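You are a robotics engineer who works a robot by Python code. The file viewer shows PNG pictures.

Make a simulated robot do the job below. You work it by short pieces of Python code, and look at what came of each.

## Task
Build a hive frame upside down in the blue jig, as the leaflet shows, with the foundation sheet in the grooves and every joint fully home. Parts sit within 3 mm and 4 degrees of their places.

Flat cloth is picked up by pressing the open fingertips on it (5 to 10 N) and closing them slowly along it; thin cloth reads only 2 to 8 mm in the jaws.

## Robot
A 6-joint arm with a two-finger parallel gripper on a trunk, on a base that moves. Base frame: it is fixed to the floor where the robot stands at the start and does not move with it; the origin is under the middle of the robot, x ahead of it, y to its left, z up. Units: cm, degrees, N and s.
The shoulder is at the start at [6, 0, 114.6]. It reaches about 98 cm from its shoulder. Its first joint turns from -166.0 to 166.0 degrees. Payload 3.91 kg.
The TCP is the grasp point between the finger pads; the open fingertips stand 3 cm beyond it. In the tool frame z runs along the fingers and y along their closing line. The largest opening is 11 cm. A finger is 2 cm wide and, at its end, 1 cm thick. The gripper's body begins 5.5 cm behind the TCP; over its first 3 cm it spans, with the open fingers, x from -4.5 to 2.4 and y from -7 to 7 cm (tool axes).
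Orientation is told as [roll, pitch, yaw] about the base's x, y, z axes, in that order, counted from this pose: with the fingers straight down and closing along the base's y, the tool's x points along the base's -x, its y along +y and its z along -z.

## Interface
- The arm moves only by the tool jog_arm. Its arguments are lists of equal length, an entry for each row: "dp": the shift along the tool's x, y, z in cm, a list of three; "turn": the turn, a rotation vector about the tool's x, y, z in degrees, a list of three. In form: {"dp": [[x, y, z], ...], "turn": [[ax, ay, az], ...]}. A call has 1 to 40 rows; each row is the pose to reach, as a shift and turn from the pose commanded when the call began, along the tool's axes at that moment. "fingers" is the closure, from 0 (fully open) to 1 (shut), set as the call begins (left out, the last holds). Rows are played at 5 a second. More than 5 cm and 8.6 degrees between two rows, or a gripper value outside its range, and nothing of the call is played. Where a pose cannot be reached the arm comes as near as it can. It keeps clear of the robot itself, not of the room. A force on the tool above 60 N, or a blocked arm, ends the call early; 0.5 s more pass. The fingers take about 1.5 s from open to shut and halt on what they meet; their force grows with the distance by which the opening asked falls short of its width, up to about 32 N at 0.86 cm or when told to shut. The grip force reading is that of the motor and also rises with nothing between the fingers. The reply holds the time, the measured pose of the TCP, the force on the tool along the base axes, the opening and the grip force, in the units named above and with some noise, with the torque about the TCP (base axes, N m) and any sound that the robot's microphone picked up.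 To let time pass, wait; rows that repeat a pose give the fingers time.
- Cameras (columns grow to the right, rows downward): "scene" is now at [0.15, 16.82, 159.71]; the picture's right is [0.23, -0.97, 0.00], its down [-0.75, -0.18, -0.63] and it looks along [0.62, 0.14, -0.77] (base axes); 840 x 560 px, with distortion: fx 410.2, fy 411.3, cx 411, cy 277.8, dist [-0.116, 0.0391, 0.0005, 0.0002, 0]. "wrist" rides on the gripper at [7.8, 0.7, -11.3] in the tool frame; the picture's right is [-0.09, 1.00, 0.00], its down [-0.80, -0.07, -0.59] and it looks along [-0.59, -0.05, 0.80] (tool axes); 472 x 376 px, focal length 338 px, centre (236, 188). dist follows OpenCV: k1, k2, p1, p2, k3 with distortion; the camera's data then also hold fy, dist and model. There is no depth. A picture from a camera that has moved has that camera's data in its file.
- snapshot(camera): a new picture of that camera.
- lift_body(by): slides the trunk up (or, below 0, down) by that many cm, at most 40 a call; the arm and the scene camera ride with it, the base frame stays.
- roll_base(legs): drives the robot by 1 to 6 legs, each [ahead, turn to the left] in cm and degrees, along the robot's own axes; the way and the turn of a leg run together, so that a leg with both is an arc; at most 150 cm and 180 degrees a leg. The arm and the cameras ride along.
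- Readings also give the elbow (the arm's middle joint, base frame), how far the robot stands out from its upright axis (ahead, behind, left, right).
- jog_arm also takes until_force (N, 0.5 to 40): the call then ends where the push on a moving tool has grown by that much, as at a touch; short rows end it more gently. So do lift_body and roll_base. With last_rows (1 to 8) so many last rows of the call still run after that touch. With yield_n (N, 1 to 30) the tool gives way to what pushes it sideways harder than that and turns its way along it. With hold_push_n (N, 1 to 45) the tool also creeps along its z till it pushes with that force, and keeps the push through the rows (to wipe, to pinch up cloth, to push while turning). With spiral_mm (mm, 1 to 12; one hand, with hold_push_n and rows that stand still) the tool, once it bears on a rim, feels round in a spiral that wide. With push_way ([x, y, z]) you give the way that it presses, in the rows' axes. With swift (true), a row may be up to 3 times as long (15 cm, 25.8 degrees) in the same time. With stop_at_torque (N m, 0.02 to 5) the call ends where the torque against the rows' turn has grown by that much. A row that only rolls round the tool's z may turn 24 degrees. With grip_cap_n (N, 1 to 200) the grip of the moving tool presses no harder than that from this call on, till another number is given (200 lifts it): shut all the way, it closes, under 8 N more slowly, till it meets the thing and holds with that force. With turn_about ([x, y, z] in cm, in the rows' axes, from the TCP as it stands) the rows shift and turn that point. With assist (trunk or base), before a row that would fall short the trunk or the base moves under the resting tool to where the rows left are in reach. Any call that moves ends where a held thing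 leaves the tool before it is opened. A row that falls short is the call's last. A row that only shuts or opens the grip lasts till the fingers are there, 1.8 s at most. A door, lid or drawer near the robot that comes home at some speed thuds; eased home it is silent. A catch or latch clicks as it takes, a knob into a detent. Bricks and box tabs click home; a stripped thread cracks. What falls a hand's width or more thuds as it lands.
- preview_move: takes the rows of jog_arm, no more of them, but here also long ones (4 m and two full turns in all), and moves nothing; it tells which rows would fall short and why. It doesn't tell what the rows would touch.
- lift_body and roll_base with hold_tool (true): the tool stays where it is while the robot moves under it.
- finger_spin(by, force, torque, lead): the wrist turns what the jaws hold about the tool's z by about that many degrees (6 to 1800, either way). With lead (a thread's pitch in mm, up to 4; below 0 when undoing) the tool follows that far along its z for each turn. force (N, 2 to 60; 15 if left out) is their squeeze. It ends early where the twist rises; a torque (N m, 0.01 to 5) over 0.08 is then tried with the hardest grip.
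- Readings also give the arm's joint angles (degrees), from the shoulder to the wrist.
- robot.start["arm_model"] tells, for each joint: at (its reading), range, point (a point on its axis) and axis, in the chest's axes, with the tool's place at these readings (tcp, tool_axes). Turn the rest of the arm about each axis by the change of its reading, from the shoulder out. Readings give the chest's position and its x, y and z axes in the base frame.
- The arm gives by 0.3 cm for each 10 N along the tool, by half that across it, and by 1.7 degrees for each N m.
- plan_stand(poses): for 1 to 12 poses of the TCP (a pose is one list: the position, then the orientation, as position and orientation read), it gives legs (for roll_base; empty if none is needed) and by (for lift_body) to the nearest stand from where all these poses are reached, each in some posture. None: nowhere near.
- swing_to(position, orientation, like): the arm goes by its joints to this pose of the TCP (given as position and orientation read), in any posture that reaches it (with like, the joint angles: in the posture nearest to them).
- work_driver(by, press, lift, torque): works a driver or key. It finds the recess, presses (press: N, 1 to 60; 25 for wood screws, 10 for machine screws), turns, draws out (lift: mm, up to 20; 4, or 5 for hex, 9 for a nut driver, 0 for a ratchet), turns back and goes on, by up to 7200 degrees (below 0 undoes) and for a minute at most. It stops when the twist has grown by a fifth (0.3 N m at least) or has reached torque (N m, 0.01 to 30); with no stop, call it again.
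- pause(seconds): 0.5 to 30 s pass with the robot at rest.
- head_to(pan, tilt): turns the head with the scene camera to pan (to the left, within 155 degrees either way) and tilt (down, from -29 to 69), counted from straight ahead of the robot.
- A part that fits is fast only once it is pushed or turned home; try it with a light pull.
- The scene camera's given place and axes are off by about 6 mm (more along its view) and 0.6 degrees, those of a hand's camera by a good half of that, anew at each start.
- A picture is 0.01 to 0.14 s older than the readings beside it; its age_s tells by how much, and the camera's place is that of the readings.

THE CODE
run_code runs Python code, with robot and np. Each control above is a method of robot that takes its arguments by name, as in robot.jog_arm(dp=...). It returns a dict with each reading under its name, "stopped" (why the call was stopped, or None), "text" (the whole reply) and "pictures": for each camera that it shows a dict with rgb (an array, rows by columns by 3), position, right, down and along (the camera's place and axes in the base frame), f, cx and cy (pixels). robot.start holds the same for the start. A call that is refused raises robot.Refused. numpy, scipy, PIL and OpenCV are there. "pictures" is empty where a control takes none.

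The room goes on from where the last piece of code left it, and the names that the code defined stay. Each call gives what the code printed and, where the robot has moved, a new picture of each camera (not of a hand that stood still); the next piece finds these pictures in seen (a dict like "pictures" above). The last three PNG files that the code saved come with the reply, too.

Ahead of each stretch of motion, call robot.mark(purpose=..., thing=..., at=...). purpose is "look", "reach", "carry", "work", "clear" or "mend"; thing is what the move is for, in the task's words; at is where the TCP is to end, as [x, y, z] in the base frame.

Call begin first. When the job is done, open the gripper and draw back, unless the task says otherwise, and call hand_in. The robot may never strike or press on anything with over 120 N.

Request:
begin()

```text
The code runs in /workdir/runs/start0.
time_s: 0.0
position: [33.64, -19.9, 106.63]
orientation: [0.0, 0.0, -0.1]
force: [-0.2, -0.1, 0.9]
moment: [0.01, 0.0, -0.01]
width: 10.98
finger_force: 0.1
joint angles: [35.7, 6.3, 0.0, 135.4, 0.0, 38.2, -35.7]
elbow: [12.66, -4.8, 154.12]
trunk travel left (down, up): [-57.1, 3.9]
robot x, y, heading: [-0.14, -0.34, 0.1]
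stands out: [39.6, 26.0, 26.3, 26.9]
chest position: [0.05, -0.04, 114.63]
chest axes: [[1.0, 0.0, 0.0], [0.0, 1.0, 0.0], [0.0, 0.0, 1.0]]
head pan, tilt: [13.1, 50.7]
at 0 s; pictures: scene, wrist
```

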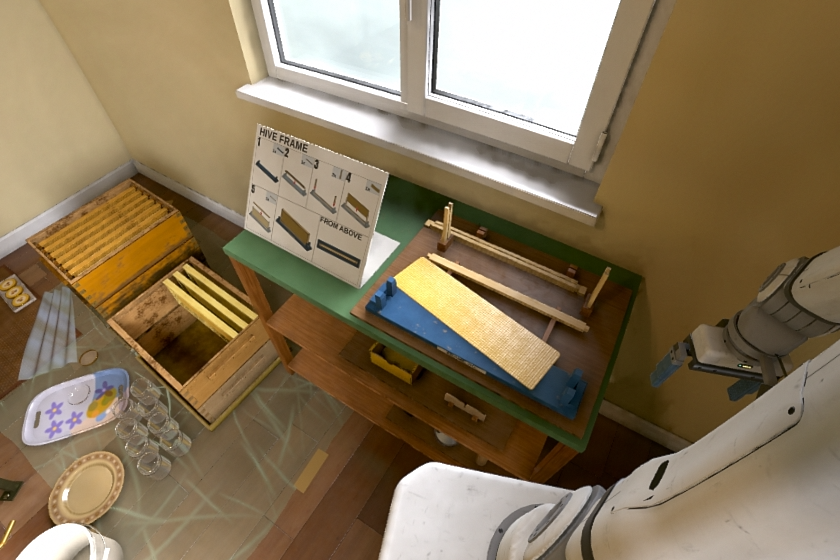

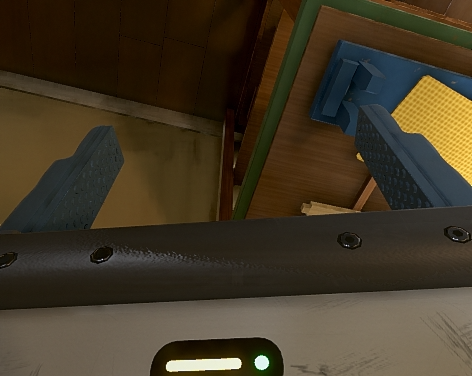

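```python
from PIL import Image
import cv2, json
print(robot.start.keys())
print(robot.start['arm_model'])
s=robot.snapshot(camera='scene')
p=s['pictures']['scene']
print({k:v for k,v in p.items() if k!='rgb'})
def crop(rgb,x0,y0,x1,y1,k,name):
    im=Image.fromarray(rgb[y0:y1,x0:x1]).resize(((x1-x0)*k,(y1-y0)*k),Image.BICUBIC); im.save(name)
crop(p['rgb'],230,110,410,300,6,'a.png')
crop(p['rgb'],350,180,650,450,4,'b.png')
```

```text
dict_keys(['stopped', 'text', 'time_s', 'position', 'orientation', 'force', 'moment', 'width', 'finger_force', 'joint angles', 'elbow', 'trunk travel left (down, up)', 'robot x, y, heading', 'stands out', 'chest position', 'chest axes', 'head pan, tilt', 'pictures', 'arm_model'])
{'at': [35.73, 6.34, 0.0, 135.44, -0.01, 38.22, -35.73], 'range': [[-164.0, 164.0], [-84.0, 118.0], [0.0, 0.0], [2.0, 147.0], [-164.0, 164.0], [-115.0, 115.0], [-172.0, 172.0]], 'point': [[6.0, 0.0, -15.98], [5.99, 0.0, 0.02], [7.07, -0.77, 11.94], [12.63, -4.77, 39.35], [20.98, -10.78, 32.39], [33.62, -19.88, 12.63], [33.62, -19.88, 5.63]], 'axis': [[0.0, 0.0, -1.0], [0.584, 0.8118, 0.0], [0.0, 0.0, 0.0], [0.584, 0.8118, 0.0], [0.5023, -0.3613, -0.7856], [0.5839, 0.8118, -0.0001], [0.0, -0.0001, -1.0]], 'slides': [False, False, False, False, False, False, False], 'tcp': [33.62, -19.88, -7.87], 'tool_axes': [[-1.0, 0.0, 0.0], [0.0, 1.0, -0.0001], [0.0, -0.0001, -1.0]]}
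{'position': array([1.5000e-01, 1.6820e+01, 1.5971e+02]), 'right': array([ 0.2272, -0.9739,  0.    ]), 'down': array([-0.7537, -0.1758, -0.6332]), 'along': array([ 0.6167,  0.1439, -0.774 ]), 'f': 410.2, 'cx': 411.0, 'cy': 277.8, 'fy': 411.3, 'dist': array([-0.116 ,  0.0391,  0.0005,  0.0002,  0.    ]), 'model': 'radial', 'age_s': 0.041}
at 0 s; pictures: a.png, b.png
```

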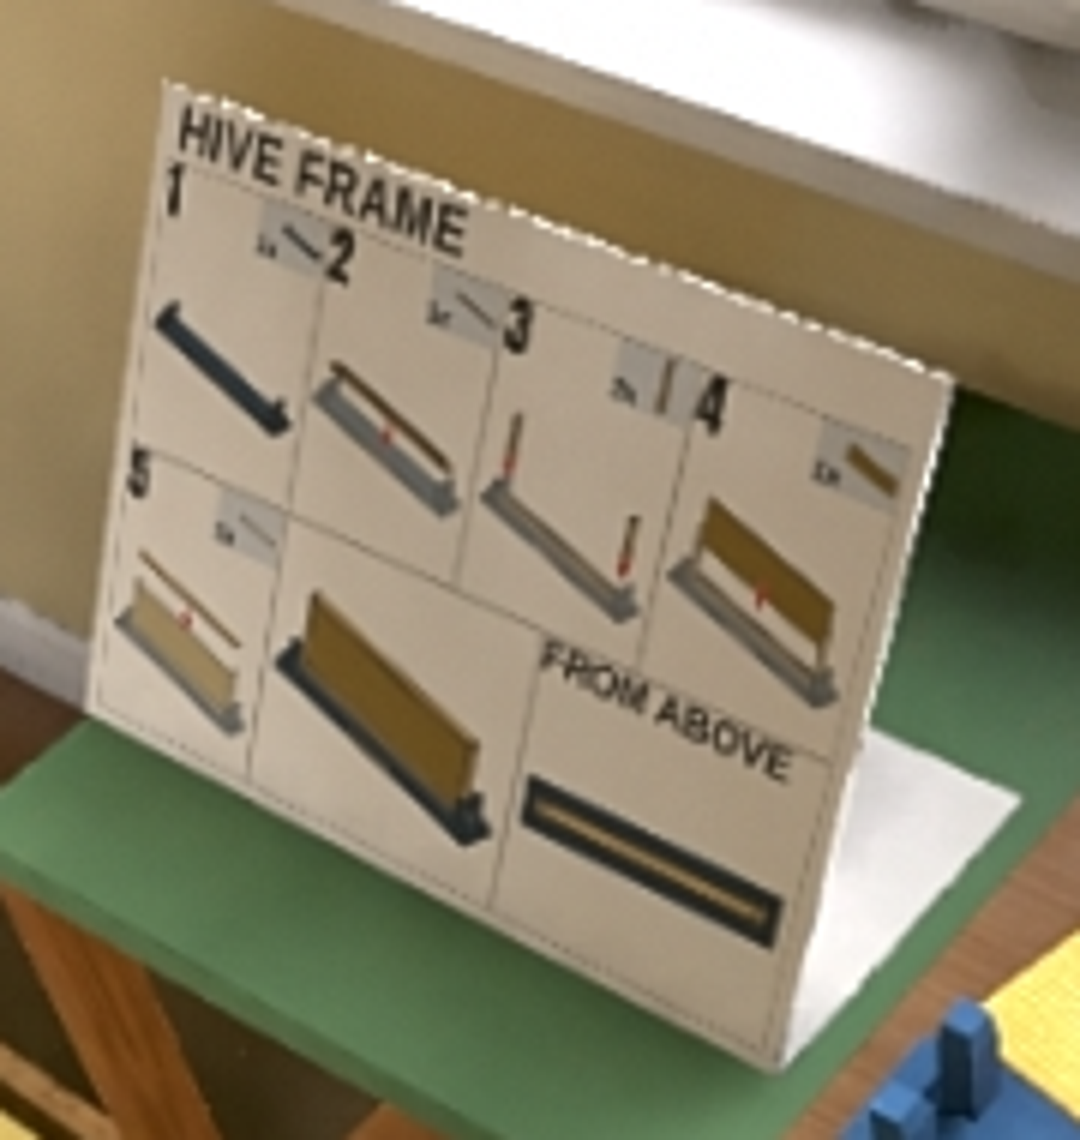

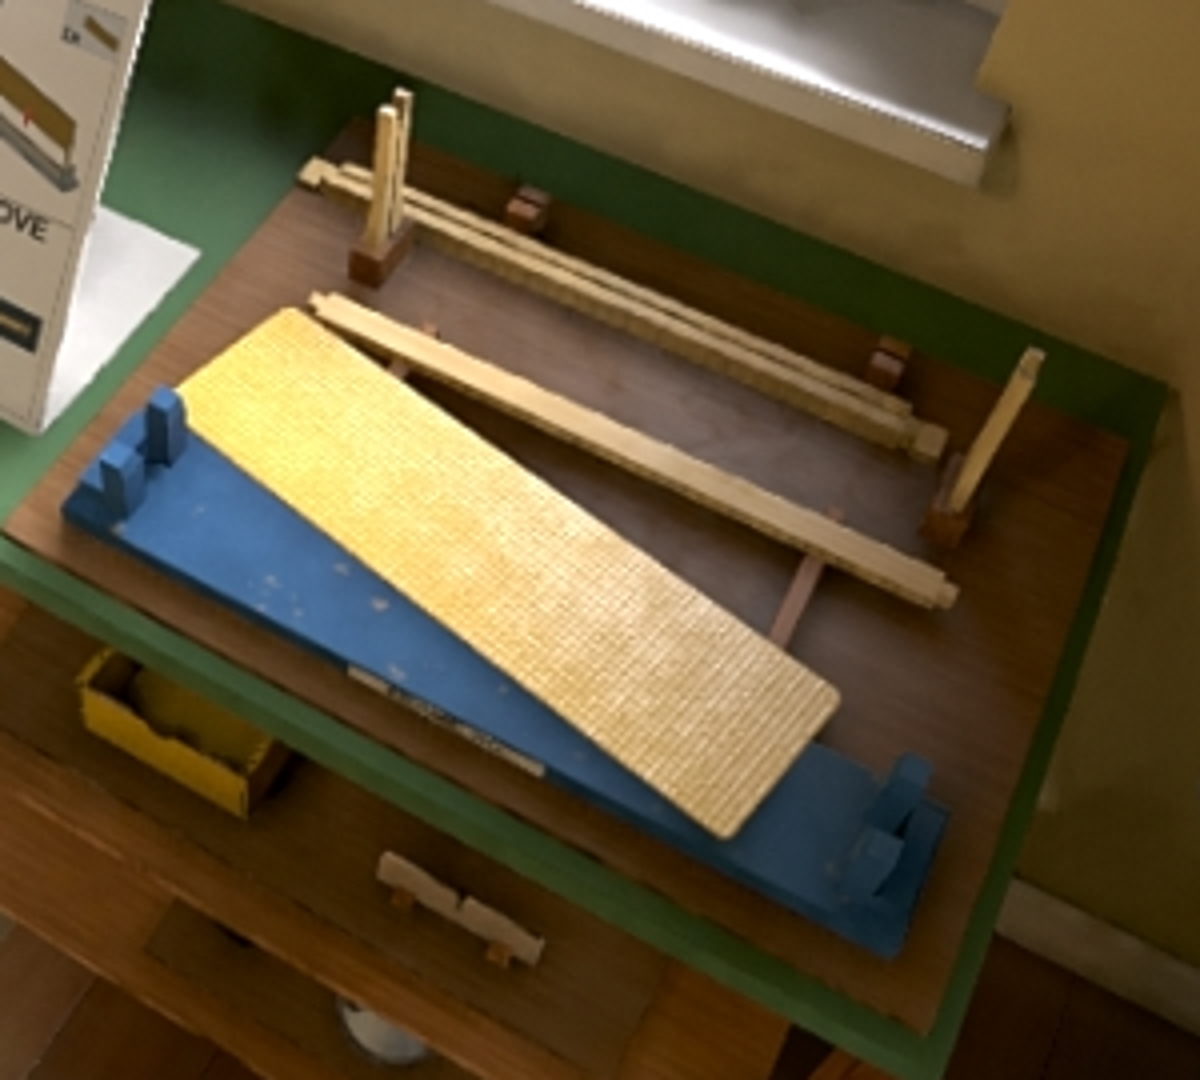

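```python
from scipy.spatial.transform import Rotation as Rot
def ray(p,uv):
    K=np.array([[p['f'],0,p['cx']],[0,p.get('fy',p['f']),p['cy']],[0,0,1.]])
    d=np.array(p.get('dist',np.zeros(5)),float)
    n=cv2.undistortPointsIter(np.array([[uv]],float),K,d,None,None,(3,50,1e-9))[0,0]
    v=n[0]*np.array(p['right'])+n[1]*np.array(p['down'])+np.array(p['along'])
    return np.array(p['position'],float),v/np.linalg.norm(v)
def onz(p,uv,z):
    o,v=ray(p,uv); return o+v*(z-o[2])/v[2]
def proj(p,X):
    X=np.atleast_2d(np.array(X,float))-np.array(p['position'])
    C=np.stack([X@np.array(p['right']),X@np.array(p['down']),X@np.array(p['along'])],1)
    K=np.array([[p['f'],0,p['cx']],[0,p.get('fy',p['f']),p['cy']],[0,0,1.]])
    d=np.array(p.get('dist',np.zeros(5)),float)
    return cv2.projectPoints(C,np.zeros(3),np.zeros(3),K,d)[0][:,0]
def tri(obs):
    A=np.zeros((3,3));b=np.zeros(3);R=[]
    for p,uv in obs:
        o,v=ray(p,uv);M=np.eye(3)-np.outer(v,v);A+=M;b+=M@o;R.append((o,M))
    X=np.linalg.solve(A,b)
    return X,[round(float(np.linalg.norm(M@(X-o))),2) for o,M in R]
def avg(cam,n=6):
    ps=[robot.snapshot(camera=cam)['pictures'][cam] for i in range(n)]
    p=dict(ps[-1]); p['rgb']=np.clip(np.mean([q['rgb'].astype(float) for q in ps],0)+.5,0,255).astype(np.uint8); return p
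np.set_printoptions(precision=2,suppress=True,linewidth=150)
S0=avg('scene');W0=avg('wrist')
print({k:v for k,v in W0.items() if k!='rgb'})
crop(W0['rgb'],272,0,472,230,5,'a.png')
crop(S0['rgb'],500,250,650,450,6,'b.png')
```

```text
{'position': array([ 25.76, -19.15, 117.96]), 'right': array([0.09, 1.  , 0.  ]), 'down': array([ 0.8 , -0.07,  0.59]), 'along': array([ 0.59, -0.05, -0.8 ]), 'f': 337.5, 'cx': 236.0, 'cy': 188.0, 'age_s': 0.035}
at 0 s; pictures: a.png, b.png
```

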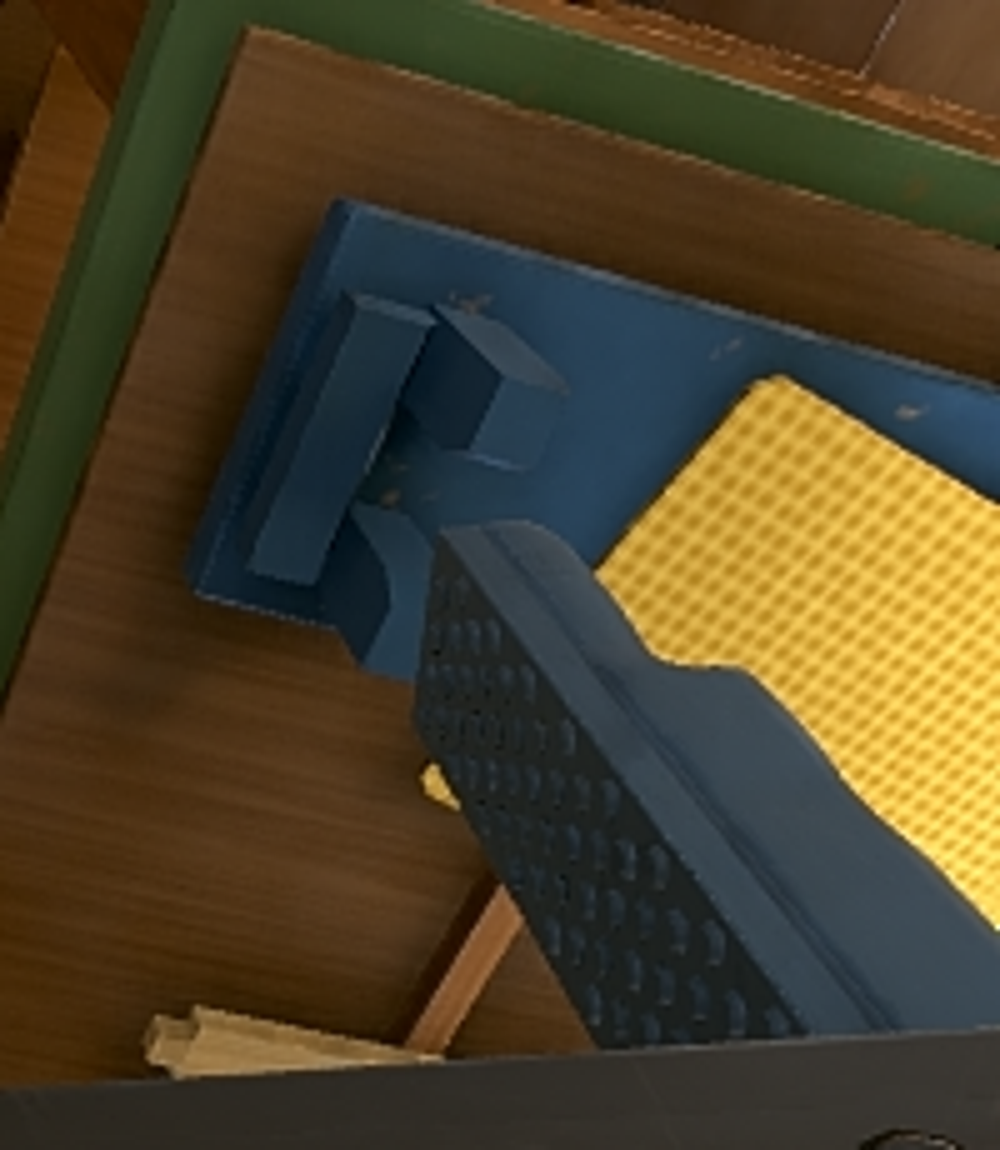

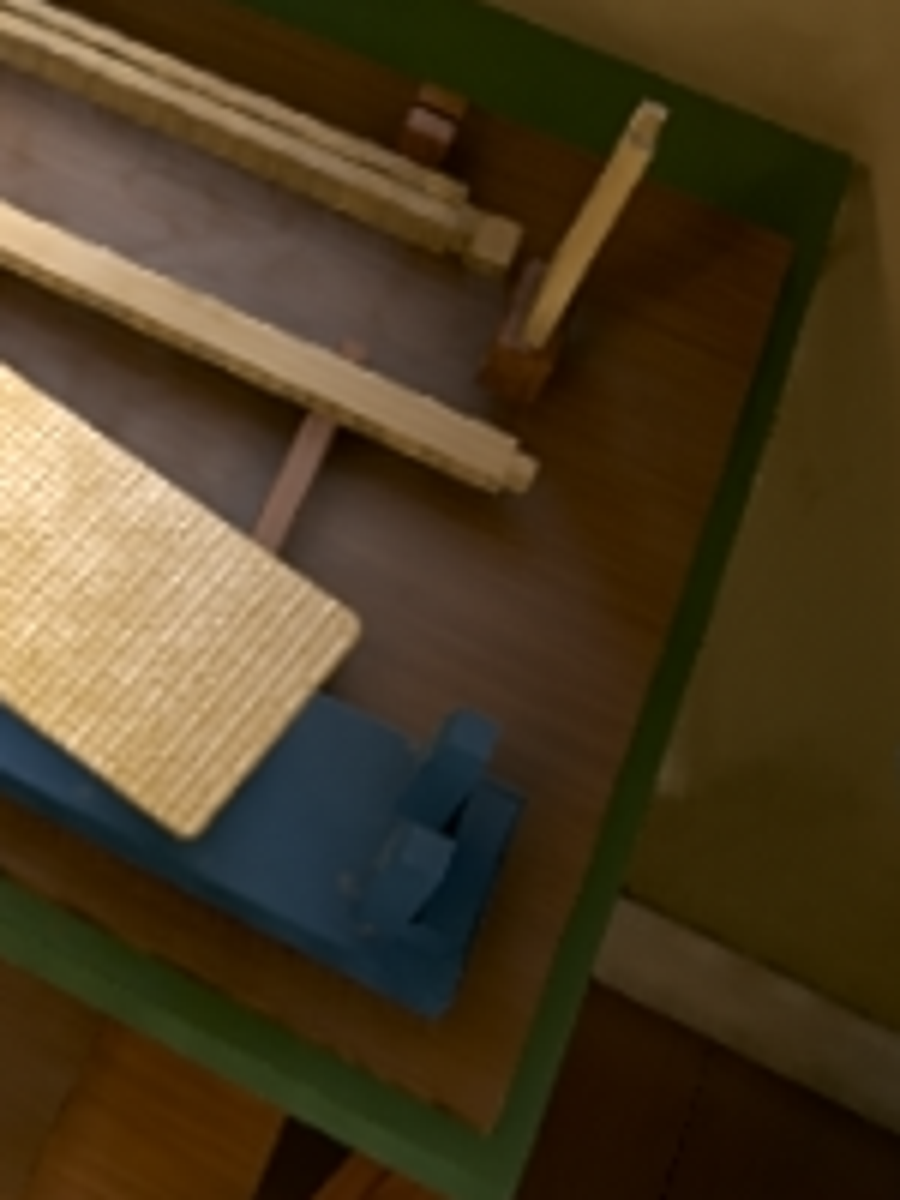

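```python
w=lambda u,v:(272+(u+.5)/5-.5,(v+.5)/5-.5)
sc=lambda u,v:(500+(u+.5)/6-.5,250+(v+.5)/6-.5)
for n,a,b in [('board corner',(247,27),(490,1135)),('jig near corner top',(352,203),(440,1003)),('jig far corner',(198,596),(524,797)),('sheet near',(772,368),(190,845)),('sheet far',(415,782),(366,622)),('bot bar tip near',(160,1018),(527,480)),('post top',(520,425),(425,850))]:
    print(n,tri([(W0,w(*a)),(S0,sc(*b))]))
```

```text
board corner (array([ 32.33, -10.66,  78.1 ]), [0.2, 0.2])
jig near corner top (array([35.8 , -8.49, 79.6 ]), [0.34, 0.34])
jig far corner (array([ 44.44, -11.47,  79.5 ]), [0.08, 0.08])
sheet near (array([39.47,  0.56, 80.8 ]), [0.06, 0.06])
sheet far (array([50.17, -5.61, 79.82]), [0.12, 0.12])
bot bar tip near (array([ 58.16, -11.98,  79.29]), [0.2, 0.2])
post top (array([38.79, -6.28, 84.85]), [0.15, 0.15])
at 0 s; pictures: none, as the robot has not moved
```

```python
def ortho(p,z,xr,yr,k,name=None,grid=5):
    xs=np.arange(xr[1],xr[0],-1/k); ys=np.arange(yr[1],yr[0],-1/k)
    X,Y=np.meshgrid(xs,ys,indexing='ij')
    uv=proj(p,np.stack([X.ravel(),Y.ravel(),np.full(X.size,z)],1)).reshape(X.shape+(2,)).astype(np.float32)
    im=cv2.remap(p['rgb'],uv[...,0],uv[...,1],cv2.INTER_CUBIC)
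    if grid:
        for x in np.arange(np.ceil(xr[0]/grid)*grid,xr[1],grid):
            r=int(round((xr[1]-x)*k)); cv2.putText(im,'%g'%x,(0,r),0,0.4,(255,255,255),1)
            for y in np.arange(np.ceil(yr[0]/grid)*grid,yr[1],grid):
                c=int(round((yr[1]-y)*k)); cv2.drawMarker(im,(c,r),(255,255,255),0,4,1)
                cv2.putText(im,'%g'%y,(c,12),0,0.4,(255,255,255),1)
    if name: Image.fromarray(im).save(name)
    return im
ortho(S0,79.5,(25,105),(-35,65),12,'a.png');
```

```text
at 0 s; pictures: a.png
```

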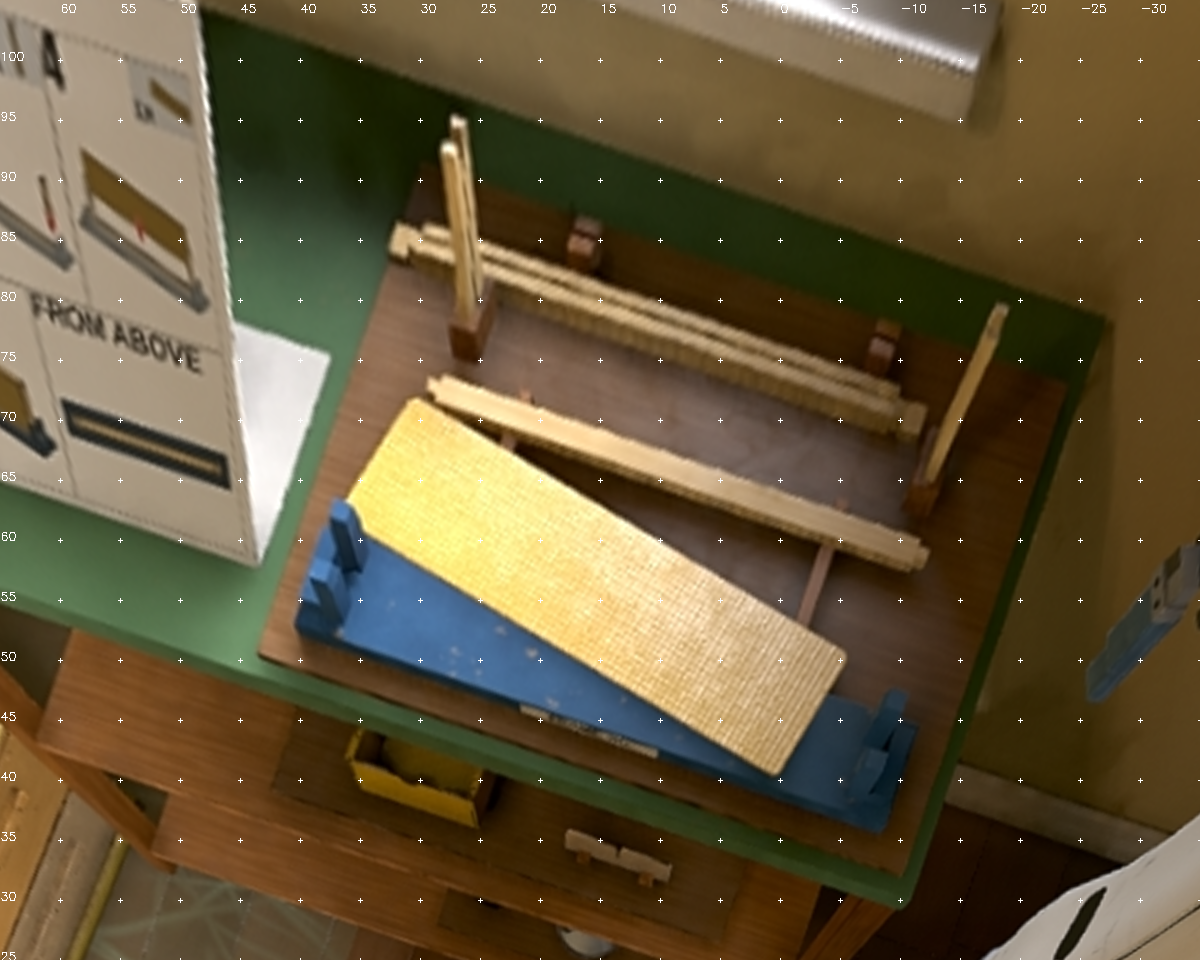

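```python
S0=avg('scene',16)
TH=-18.75
def T2B(P,th=None):
    t=np.radians(TH if th is None else th); R=np.array([[np.cos(t),-np.sin(t),0],[np.sin(t),np.cos(t),0],[0,0,1]]); return np.array(P,float)@R.T
def B2T(P,th=None):
    t=np.radians(TH if th is None else th); R=np.array([[np.cos(t),-np.sin(t),0],[np.sin(t),np.cos(t),0],[0,0,1]]); return np.array(P,float)@R
def ortho(p,z,xr,yr,k,name=None,grid=5,gam=1.0):
    xs=np.arange(xr[1],xr[0],-1/k); ys=np.arange(yr[1],yr[0],-1/k)
    X,Y=np.meshgrid(xs,ys,indexing='ij')
    uv=proj(p,T2B(np.stack([X.ravel(),Y.ravel(),np.full(X.size,z)],1))).reshape(X.shape+(2,)).astype(np.float32)
    im=cv2.remap(p['rgb'],uv[...,0],uv[...,1],cv2.INTER_CUBIC)
    im=(255*(im/255.)**gam).astype(np.uint8)
    if grid:
        for x in np.arange(np.ceil(xr[0]/grid)*grid,xr[1],grid):
            r=int(round((xr[1]-x)*k)); cv2.putText(im,'%g'%x,(0,r),0,0.4,(255,255,255),1)
            for y in np.arange(np.ceil(yr[0]/grid)*grid,yr[1],grid):
                c=int(round((yr[1]-y)*k)); cv2.drawMarker(im,(c,r),(255,255,255),0,4,1)
                cv2.putText(im,'%g'%y,(c,12),0,0.4,(255,255,255),1)
    if name: Image.fromarray(im).save(name)
    return im
def crop(rgb,x0,y0,x1,y1,k,name,gam=1.0):
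    a=(255*(rgb[y0:y1,x0:x1]/255.)**gam).astype(np.uint8)
    im=Image.fromarray(a).resize(((x1-x0)*k,(y1-y0)*k),Image.LANCZOS); im.save(name)
ortho(S0,79.6,(28,85),(-5,62),17,'a.png',gam=.75);
crop(S0['rgb'],410,190,500,275,12,'b.png',.75)
crop(S0['rgb'],535,255,625,345,12,'c.png',.75)
```

```text
at 0 s; pictures: a.png, b.png, c.png
```

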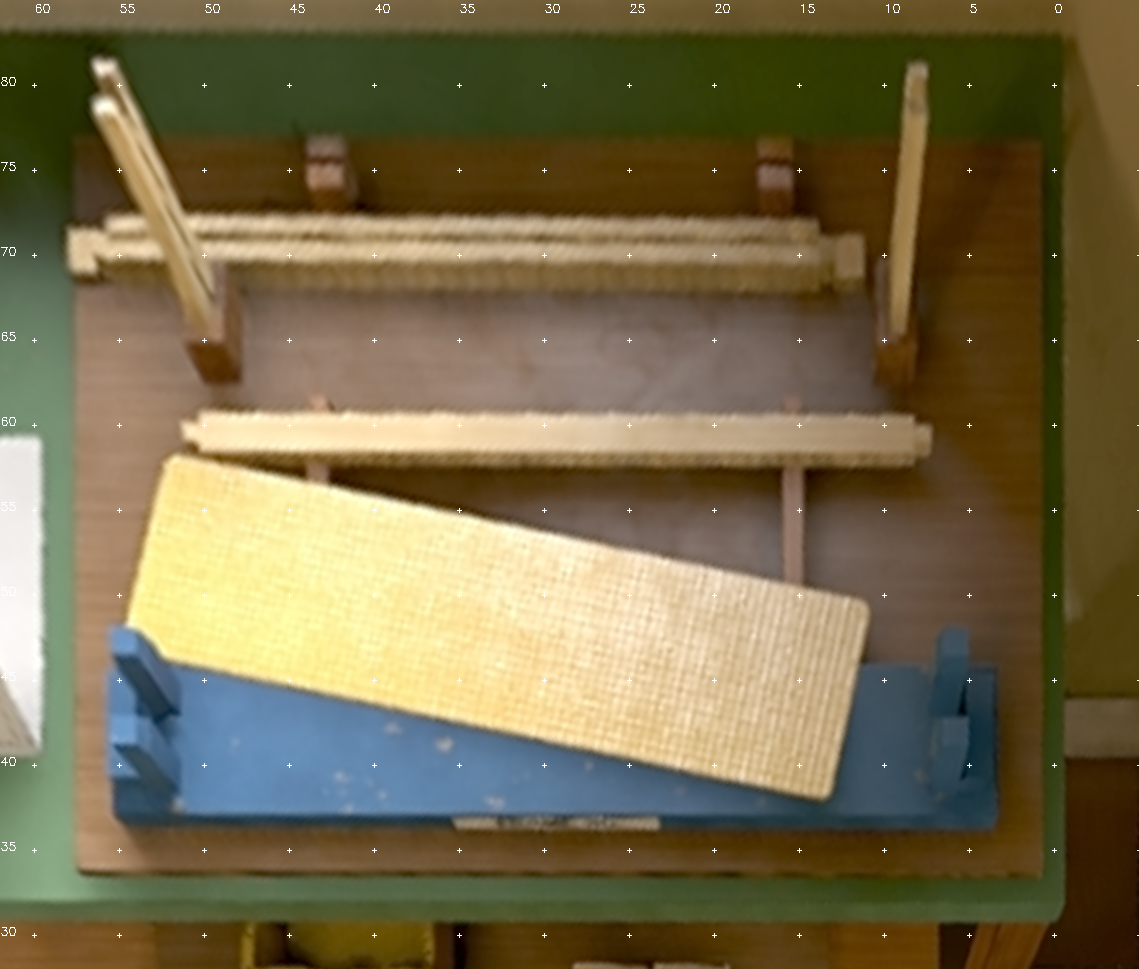

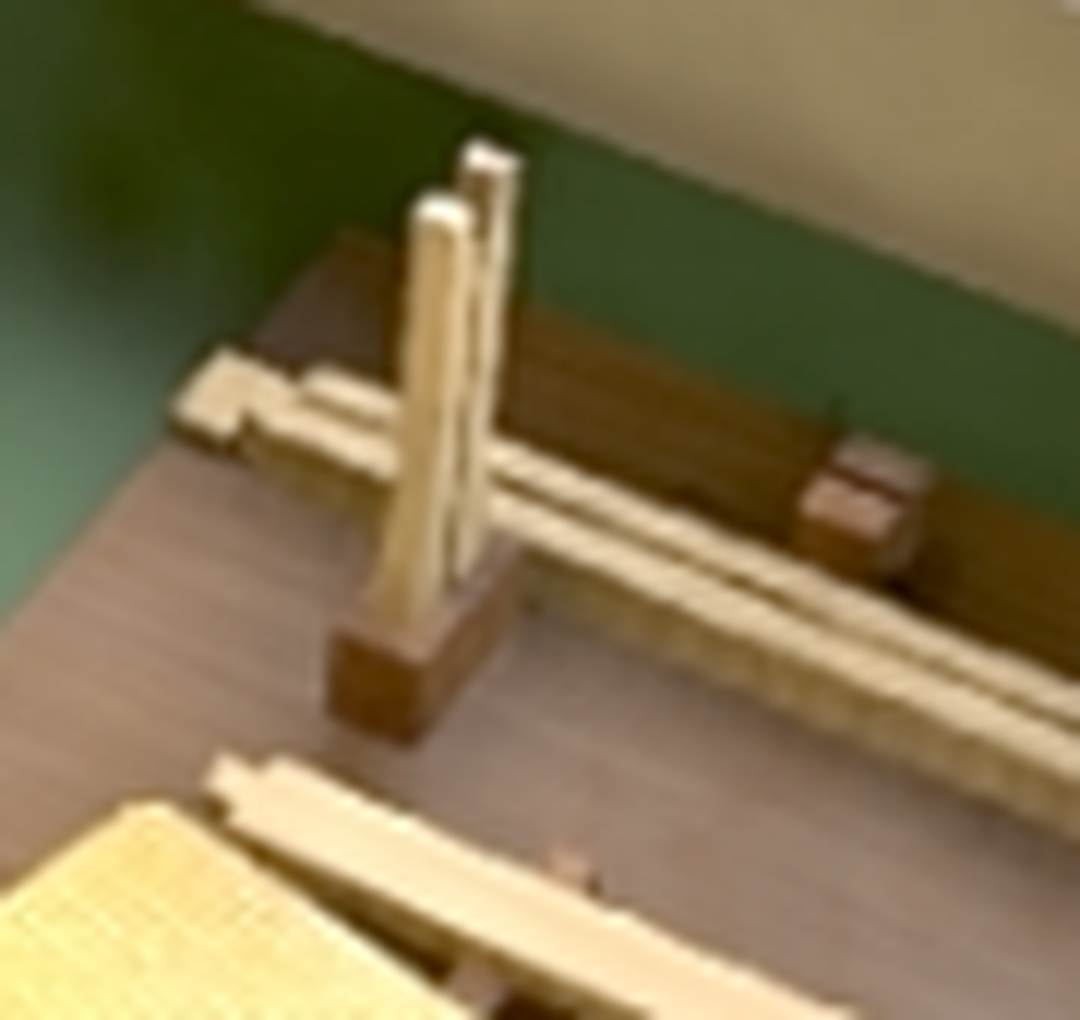

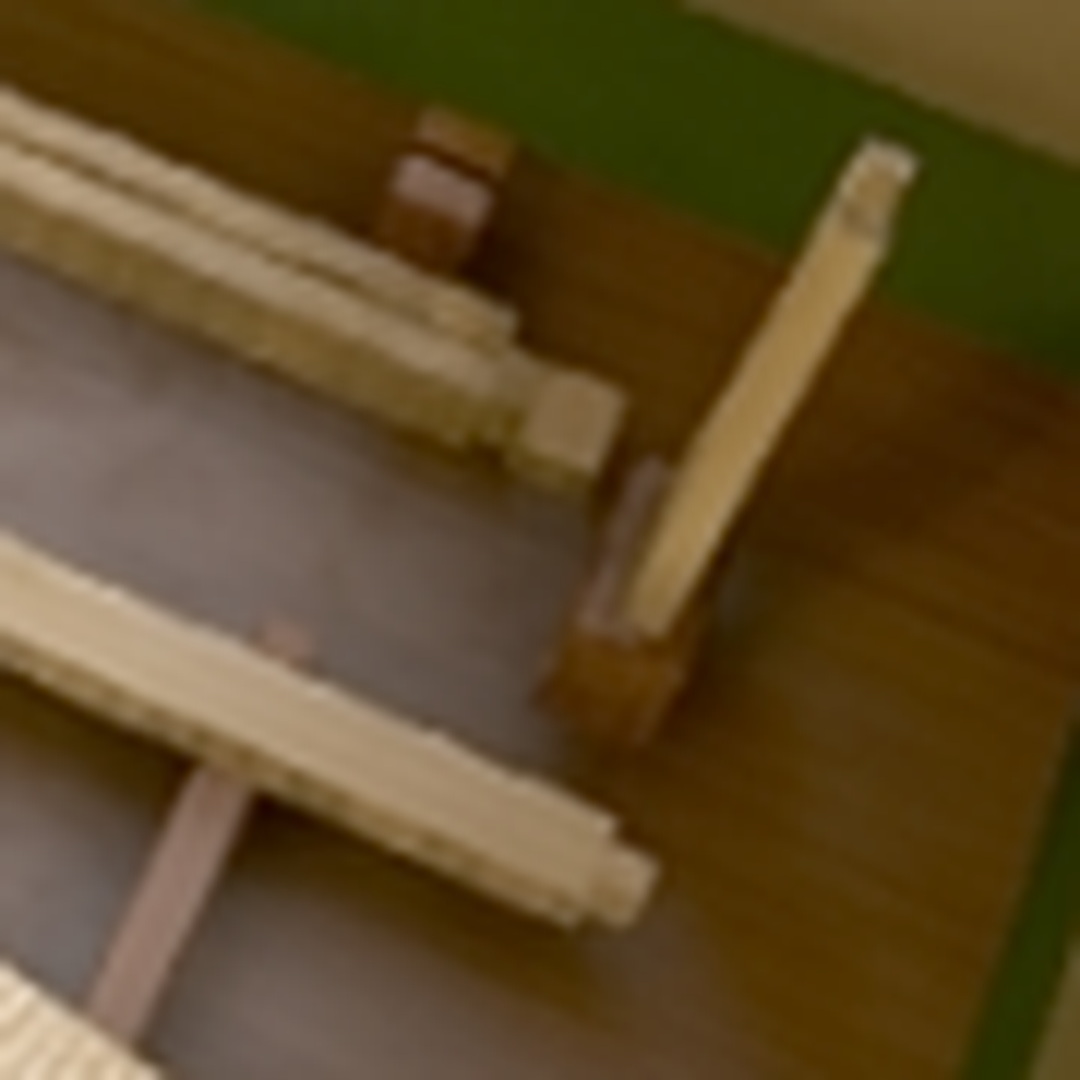

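```python
R0=np.diag([-1.,1,-1])
def Rrpy(o): return Rot.from_euler('xyz',o,degrees=True).as_matrix()@R0
def rpy(R): return Rot.from_matrix(R@R0.T).as_euler('xyz',degrees=True)
def Rz(a): return Rot.from_euler('z',a,degrees=True).as_matrix()
def Ry(a): return Rot.from_euler('y',a,degrees=True).as_matrix()
def Rx(a): return Rot.from_euler('x',a,degrees=True).as_matrix()
for i in range(4):
    s=robot.snapshot(camera='wrist'); p=s['pictures']['wrist']
    print({k:v for k,v in s.items() if k not in('pictures','text')})
    print([list(map(float,p[k])) for k in('position','right','down','along')])
print(s['text'])
crop(W0['rgb'],0,80,472,260,3,'a.png',.6)
```

```text
{'stopped': None, 'taken': ''}
[[25.76, -19.15, 117.96], [0.0882, 0.9961, 0.0006], [0.8009, -0.0713, 0.5945], [0.5923, -0.052, -0.804]]
{'stopped': None, 'taken': ''}
[[25.76, -19.15, 117.96], [0.0882, 0.9961, 0.0006], [0.8009, -0.0713, 0.5945], [0.5923, -0.052, -0.804]]
{'stopped': None, 'taken': ''}
[[25.76, -19.15, 117.96], [0.0882, 0.9961, 0.0006], [0.8009, -0.0713, 0.5945], [0.5923, -0.052, -0.804]]
{'stopped': None, 'taken': ''}
[[25.76, -19.15, 117.96], [0.0882, 0.9961, 0.0006], [0.8009, -0.0713, 0.5945], [0.5923, -0.052, -0.804]]
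taken
at 0 s; pictures: a.png
```

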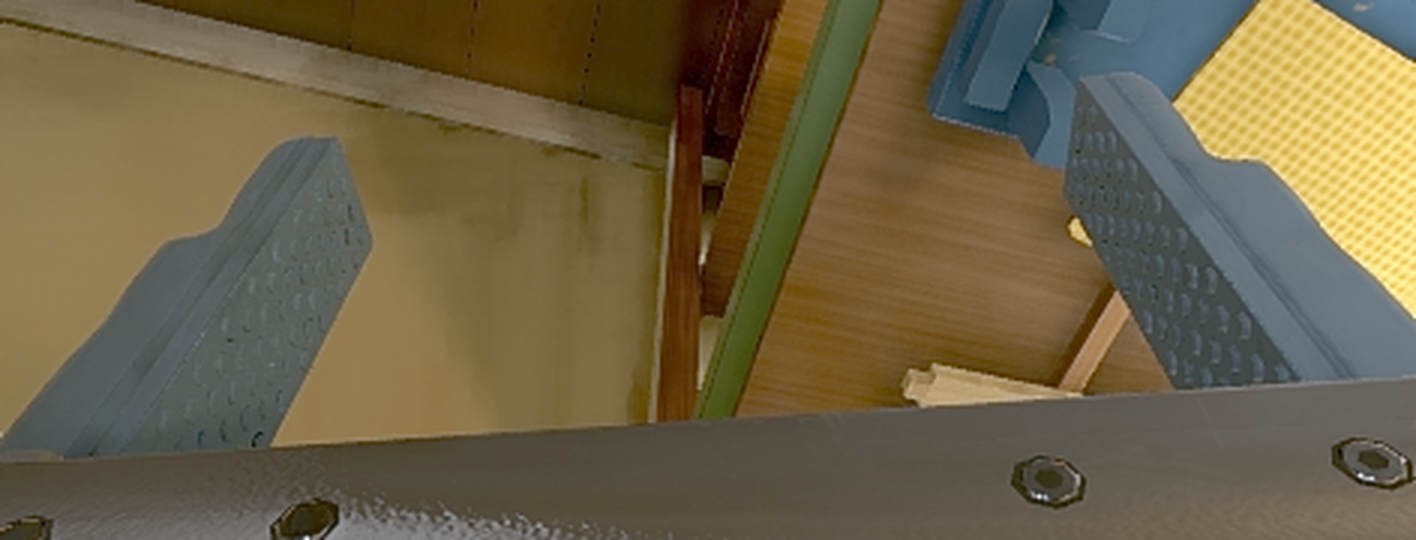

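```python
def camR(p):
    M=np.stack([p['right'],p['down'],p['along']],1); U,_,V=np.linalg.svd(M); return U@V
Rt0=R0.copy(); Pt0=np.array([33.61,-19.88,106.66])
Rtc=Rt0.T@camR(W0); Ptc=Rt0.T@(W0['position']-Pt0)
print(Rtc,Ptc)
def tool_from(p):
    R=camR(p)@Rtc.T; return np.array(p['position'])-R@Ptc,R
c=lambda u,v:((u+.5)/3-.5,80+(v+.5)/3-.5)
def ontoolx(uv,x):
    o,v=ray(W0,uv); o=Rt0.T@(o-Pt0); v=Rt0.T@v; return o+v*(x-o[0])/v[0]
for q,x in [((337,137),1),((372,240),-1),((300,139),1),((270,152),1),((218,228),1),((165,243),1),((120,325),1),((0,440),1),((1080,77),1),((1064,190),-1),((1130,72),1),((1165,92),1),((1207,155),1),((1262,163),1),((1320,230),1),((1415,322),1)]:
    print(q,ontoolx(c(*q),x))
def rows_from(P0,Rs,poses):
    dp=[];tn=[]
    for P,R in poses:
        dp.append((Rs.T@(P-P0)).tolist()); tn.append(Rot.from_matrix(Rs.T@R).as_rotvec(degrees=True).tolist())
    return dp,tn
def TP(P,yaw=0,pitch=0,roll=0):
    # table-frame pose; pitch>0 swings the fingers toward +u, roll>0 toward +v
    return T2B(P),Rz(TH)@Ry(-pitch)@Rx(roll)@Rz(yaw)@R0
def prev(poses):
    P,R=tool_from(robot.snapshot(camera='wrist')['pictures']['wrist'])
    dp,tn=rows_from(P,R,poses); r=robot.preview_move(dp=dp,turn=tn); print(r['text']); return r
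r=prev([TP([45,30,100]),TP([48,33,83]),TP([39,29,83],12),TP([33,29,92],50,30),TP([27,29,86],90,75),TP([27,29,80],90,90),TP([33,29,80],90,90),TP([33,29,95],90,90),TP([45,25,108],90,45),TP([60,15,108],90,0),TP([74,10,105],90,0),TP([74,10,90],90,0),TP([70,35,82],90,0),TP([65.5,49.3,91],0,0),TP([65.5,49.3,101],0,0)])
print(r)
```

```text
[[-0.09 -0.8  -0.59]
 [ 1.   -0.07 -0.05]
 [-0.   -0.59  0.8 ]] [  7.85   0.73 -11.3 ]
(337, 137) [ 1.   -6.01  3.94]
(372, 240) [-1.   -6.01  3.95]
(300, 139) [ 1.   -6.65  3.98]
(270, 152) [ 1.   -7.01  3.57]
(218, 228) [ 1.   -6.92  1.18]
(165, 243) [ 1.   -7.57  0.86]
(120, 325) [ 1.   -7.27 -1.12]
(0, 440) [ 1.   -7.62 -3.18]
(1080, 77) [1.   6.01 3.88]
(1064, 190) [-1.    5.99  3.83]
(1130, 72) [1.   6.8  3.91]
(1165, 92) [1.   7.05 3.09]
(1207, 155) [1.   6.88 1.05]
(1262, 163) [1.   7.46 0.72]
(1320, 230) [ 1.    7.4  -0.98]
(1415, 322) [ 1.    7.49 -2.83]
would fall short: row 5, 6, 7, 8, 9 (row 5: the arm would meet the robot's body; short by 2.5 cm and 17.0 degrees; another posture of the arm reaches the last pose; with assist the robot looks for a place from which the rows are in reach)
{'stopped': None, 'text': "would fall short: row 5, 6, 7, 8, 9 (row 5: the arm would meet the robot's body; short by 2.5 cm and 17.0 degrees; another posture of the arm reaches the last pose; with assist the robot looks for a place from which the rows are in reach)", 'would fall short': "row 5, 6, 7, 8, 9 (row 5: the arm would meet the robot's body; short by 2.5 cm and 17.0 degrees; another posture of the arm reaches the last pose; with assist the robot looks for a place from which the rows are in reach)", 'pictures': {}}
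at 0 s; pictures: scene, wrist
```

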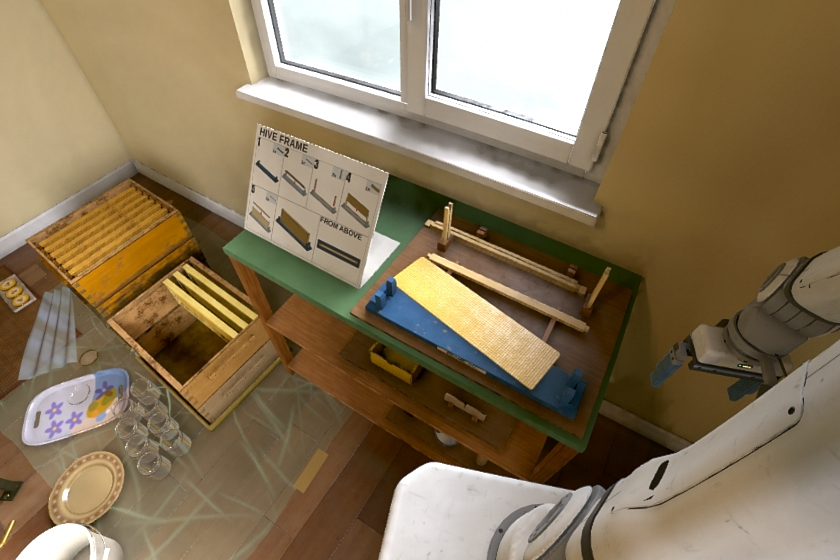

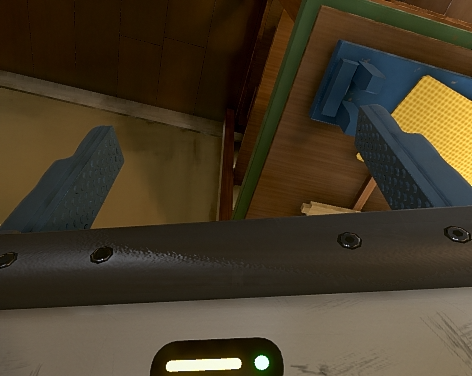

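```python
def ps(poses):
    r=robot.plan_stand(poses=[list(map(float,P))+list(map(float,rpy(R))) for P,R in poses]); print(r['text'])
for y in (90,-90):
  for u in (28,33):
    for pit in (90,80,70):
        print(y,u,pit,end=' ')
        prev([TP([45,30,100]),TP([39,29,83],12),TP([39,29,92],y*.6,30),TP([u,29,86],y,pit),TP([u,29,80],y,pit)])
for y in (90,-90):
    ps([TP([28,29,80],y,90),TP([33,29,80],y,90),TP([33,29,90],y,90),TP([39,29,83],12),TP([48,33,83])])
    ps([TP([28,29,80],y,90),TP([33,29,80],y,90),TP([33,29,90],y,90),TP([39,29,83],12),TP([48,33,83]),TP([74,10,105],y,0),TP([70,35,82],y,0),TP([65.5,49.3,91],0,0),TP([65.5,49.3,101],0,0)])
```

```text
90 28 90 would fall short: row 4, 5 (row 4: the arm would meet the robot's body; short by 2.8 cm and 16.0 degrees; another posture of the arm reaches the last pose; with assist the robot looks for a place from which the rows are in reach)
90 28 80 would fall short: row 4, 5 (row 4: the arm would meet the robot's body; short by 2.6 cm and 13.0 degrees; another posture of the arm reaches the last pose; with assist the robot looks for a place from which the rows are in reach)
90 28 70 would fall short: row 4, 5 (row 4: the arm would meet the robot's body; short by 2.3 cm and 10.0 degrees; the last pose is in reach with the trunk moved by -40.0 cm; with assist the robot looks for a place from which the rows are in reach)
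90 33 90 every row is in reach
90 33 80 every row is in reach
90 33 70 every row is in reach
-90 28 90 would fall short: row 3, 4, 5 (row 3: joint 6 at its end (1 is at the shoulder); short by 4.8 cm and 40.0 degrees; another posture of the arm reaches the last pose; with assist the robot looks for a place from which the rows are in reach)
-90 28 80 would fall short: row 3, 4, 5 (row 3: joint 6 at its end (1 is at the shoulder); short by 4.8 cm and 40.0 degrees; another posture of the arm reaches the last pose; with assist the robot looks for a place from which the rows are in reach)
-90 28 70 would fall short: row 3, 4, 5 (row 3: joint 6 at its end (1 is at the shoulder); short by 4.8 cm and 40.0 degrees; the last pose is in reach with the trunk moved by -40.0 cm; with assist the robot looks for a place from which the rows are in reach)
-90 33 90 would fall short: row 3, 4, 5 (row 3: joint 6 at its end (1 is at the shoulder); short by 4.8 cm and 40.0 degrees; another posture of the arm reaches the last pose; with assist the robot looks for a place from which the rows are in reach)
-90 33 80 would fall short: row 3, 4, 5 (row 3: joint 6 at its end (1 is at the shoulder); short by 4.8 cm and 40.0 degrees; another posture of the arm reaches the last pose; with assist the robot looks for a place from which the rows are in reach)
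-90 33 70 would fall short: row 3, 4, 5 (row 3: joint 6 at its end (1 is at the shoulder); short by 4.8 cm and 40.0 degrees; another posture of the arm reaches the last pose; with assist the robot looks for a place from which the rows are in reach)
legs: []
by: 0.0
legs: None
by: None
legs: []
by: 0.0
legs: None
by: None
at 0 s; pictures: scene, wrist
```

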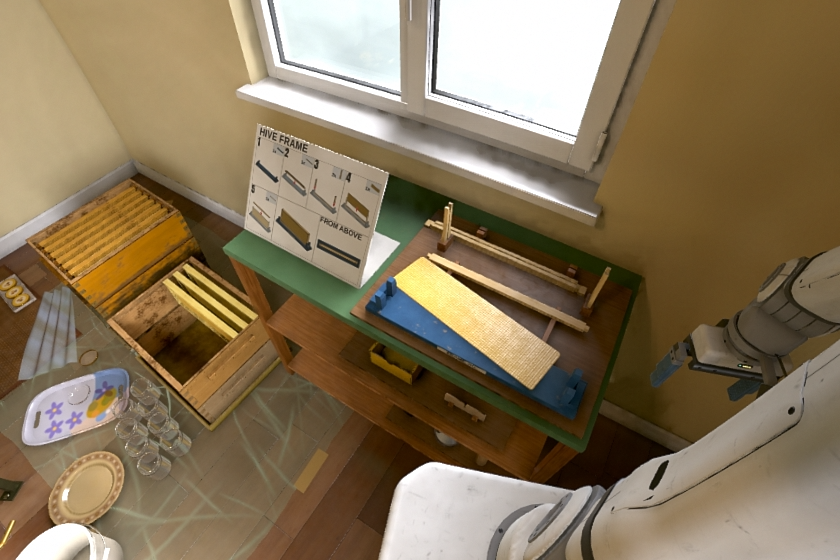

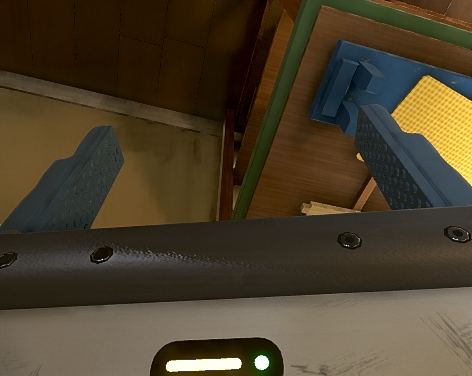

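```python
def TPh(P,head,pitch=90):
    a,R=TP(P,90,pitch); return a,Rz(head)@R
Pn,Rn=tool_from(W0)
def ok(poses):
    dp,tn=rows_from(Pn,Rn,poses); r=robot.preview_move(dp=dp,turn=tn); return r['text']
for head in (0,-10,-20):
  for v in (27,29.4,32):
    out=[]
    for u in (28,29,30,31,32):
        t=ok([TP([45,30,100]),TP([39,29,83],12),TP([39,29,92],54,30),TPh([33,v,86],head),TPh([u,v,82],head),TPh([u,v,80],head)])
        out.append('ok' if t.startswith('every') else 'X')
    print(head,v,out)
for pit in (0,5,10,15):
    print(pit,ok([TP([45,30,100]),TP([60,45,102],0,pit),TP([65.5,49.3,100],0,pit),TP([65.5,49.3,91],0,pit)]))
print(ok([TP([45,30,100]),TP([60,15,108],90,0),TP([74,10,108],90,0),TP([74,10,90],90,0),TP([70,35,100],90,0),TP([70,35,82],90,0)]))
```

```text
0 27 ['X', 'X', 'X', 'ok', 'ok']
0 29.4 ['ok', 'ok', 'ok', 'ok', 'ok']
0 32 ['ok', 'ok', 'ok', 'ok', 'ok']
-10 27 ['ok', 'ok', 'ok', 'ok', 'ok']
-10 29.4 ['ok', 'ok', 'ok', 'ok', 'ok']
-10 32 ['ok', 'ok', 'ok', 'ok', 'ok']
-20 27 ['ok', 'ok', 'ok', 'ok', 'ok']
-20 29.4 ['ok', 'ok', 'ok', 'ok', 'ok']
-20 32 ['ok', 'ok', 'ok', 'ok', 'ok']
0 every row is in reach
5 every row is in reach
10 every row is in reach
15 every row is in reach
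every row is in reach
at 0 s; pictures: scene, wrist
```

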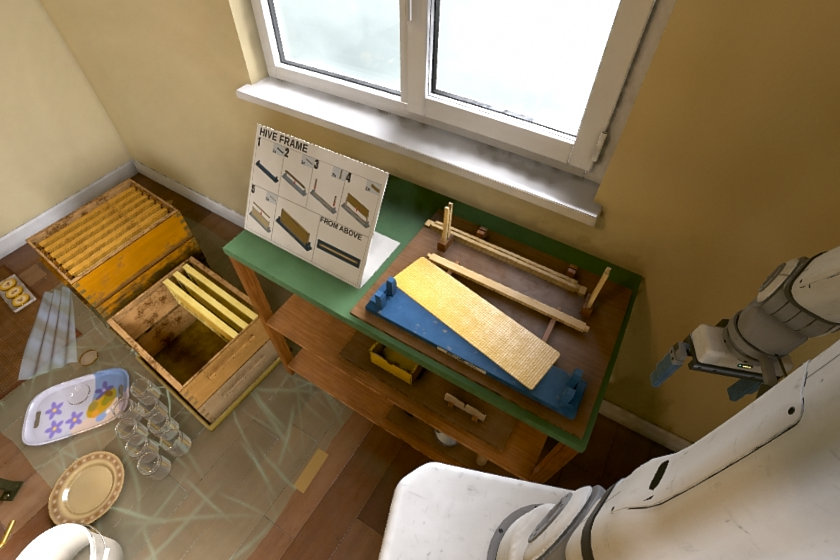

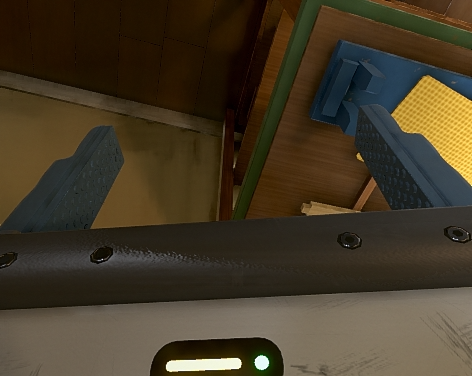

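```python
from scipy.interpolate import PchipInterpolator
from scipy.spatial.transform import Slerp, RotationSpline
LOG=[]
def now():
    p=robot.snapshot(camera='wrist')['pictures']['wrist']; return tool_from(p)
def show(r=None):
    P,R=now(); Rt=Rz(-TH)@R
    print('TCP(table)',B2T(P),'x',np.round(Rt[:,0],4).tolist(),'z',np.round(Rt[:,2],4).tolist())
    if r is not None:
        print('  read',B2T(r['position']),r['orientation'],'F',B2T(r['force']),'M',np.round(B2T(r['moment']),3).tolist(),'w',r['width'],'ff',r['finger_force'],'stopped',r['stopped'],'t',r['time_s'])
        print('  q',r['joint angles'],'chest',r['chest position'],{k:v for k,v in r.items() if k not in robot.start})
def path(P0,Rs,wps,v=3.5,w=7.0,ease=True,nmin=2):
    Ps=[P0]+[a for a,b in wps]; Rl=[Rs]+[b for a,b in wps]
    d=[max(np.linalg.norm(Ps[i+1]-Ps[i])/v,np.degrees(Rot.from_matrix(Rl[i].T@Rl[i+1]).magnitude())/w,1e-3) for i in range(len(wps))]
    s=np.r_[0,np.cumsum(d)]
    fP=PchipInterpolator(s,B2T(np.array(Ps)))
    q=Rot.from_matrix(Rl).as_quat()
    for i in range(1,len(q)):
        if q[i]@q[i-1]<0:q[i]*=-1
    fR=Slerp(s,Rot.from_quat(q))
    ss=np.linspace(0,s[-1],600); PP=fP(ss); RR=fR(ss)
    c=np.r_[0,np.cumsum(np.maximum(np.linalg.norm(np.diff(PP,axis=0),axis=1)/v,np.degrees((RR[:-1].inv()*RR[1:]).magnitude())/w)+1e-9)]
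    L=c[-1]; ta=min(2.0,L) if ease else 0
    n=max(nmin,int(np.ceil(L+ta))); t=np.arange(1,n+1)/n*(L+ta)
    if ease: cc=np.where(t<ta,t**2/(2*ta),np.where(t>L,L-(L+ta-t)**2/(2*ta),t-ta/2))
    else: cc=t
    si=np.clip(np.interp(cc,c,ss),0,s[-1]); si[-1]=s[-1]
    return [(T2B(fP(x)),fR(x).as_matrix()) for x in si]
def go(wps,v=3.5,w=7.0,open_cm=None,hold=0,ease=True,check=True,frm=None,**kw):
    P0,Rs=now() if frm is None else frm
    poses=path(P0,Rs,wps,v,w,ease); poses+= [poses[-1]]*hold
    assert len(poses)<=40,len(poses)
    dp,tn=rows_from(P0,Rs,poses)
    if check:
        t=robot.preview_move(dp=dp,turn=tn)['text']
        assert t.startswith('every'),t
    if open_cm is not None: kw['fingers']=float(np.clip(1-open_cm/11,0,1))
    r=robot.jog_arm(dp=dp,turn=tn,**kw); LOG.append(r); show(r); return r
def mark(purpose,thing,P): robot.mark(purpose=purpose,thing=thing,at=[round(float(x),1) for x in T2B(P)])
Wv=[W0]; Sv=[S0]
def look(name=None,k=2,gam=.75,n=6):
    p=avg('wrist',n); Wv.append(p)
    if name: crop(p['rgb'],0,0,472,260,k,name,gam)
    print('wrist view',len(Wv)-1); return p
mark('reach','foundation sheet',[47.7,32.7,83])
r=go([TP([38.5,12,106],8)]); look('a.png',3)
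r=go([TP([40,28,105],0)]); look('b.png',3)
```

```text
TCP(table) [ 38.55  11.86 105.8 ] x [-0.9904, -0.1382, 0.0012] z [-0.001, -0.0013, -1.0]
  read [ 38.47  11.83 105.75] [-0.1, 0.1, -10.8] F [ 0.98 -0.41  0.8 ] M [0.003, 0.022, 0.01] w 10.98 ff 0.1 stopped None t 2.0
  q [1.9, 7.7, 0.0, 135.4, -0.1, 36.9, 9.1] chest [0.05, -0.03, 114.63] {"joints allow a turn about the tool's z of": [160.0, -180.0]}
wrist view 1
TCP(table) [ 39.84  28.09 105.34] x [-1.0, -0.0048, 0.0025] z [-0.0025, -0.0019, -1.0]
  read [ 39.83  28.04 105.2 ] [0.0, 0.1, -18.6] F [ 0.16 -0.79  0.2 ] M [-0.019, 0.025, 0.0] w 10.98 ff 0.1 stopped None t 3.8
  q [-18.7, 18.2, 0.0, 121.1, 0.1, 40.7, 37.2] chest [0.05, -0.04, 114.63] {"joints allow a turn about the tool's z of": [130.0, -210.0]}
wrist view 2
at 4 s; pictures: scene, wrist, a.png, b.png
```

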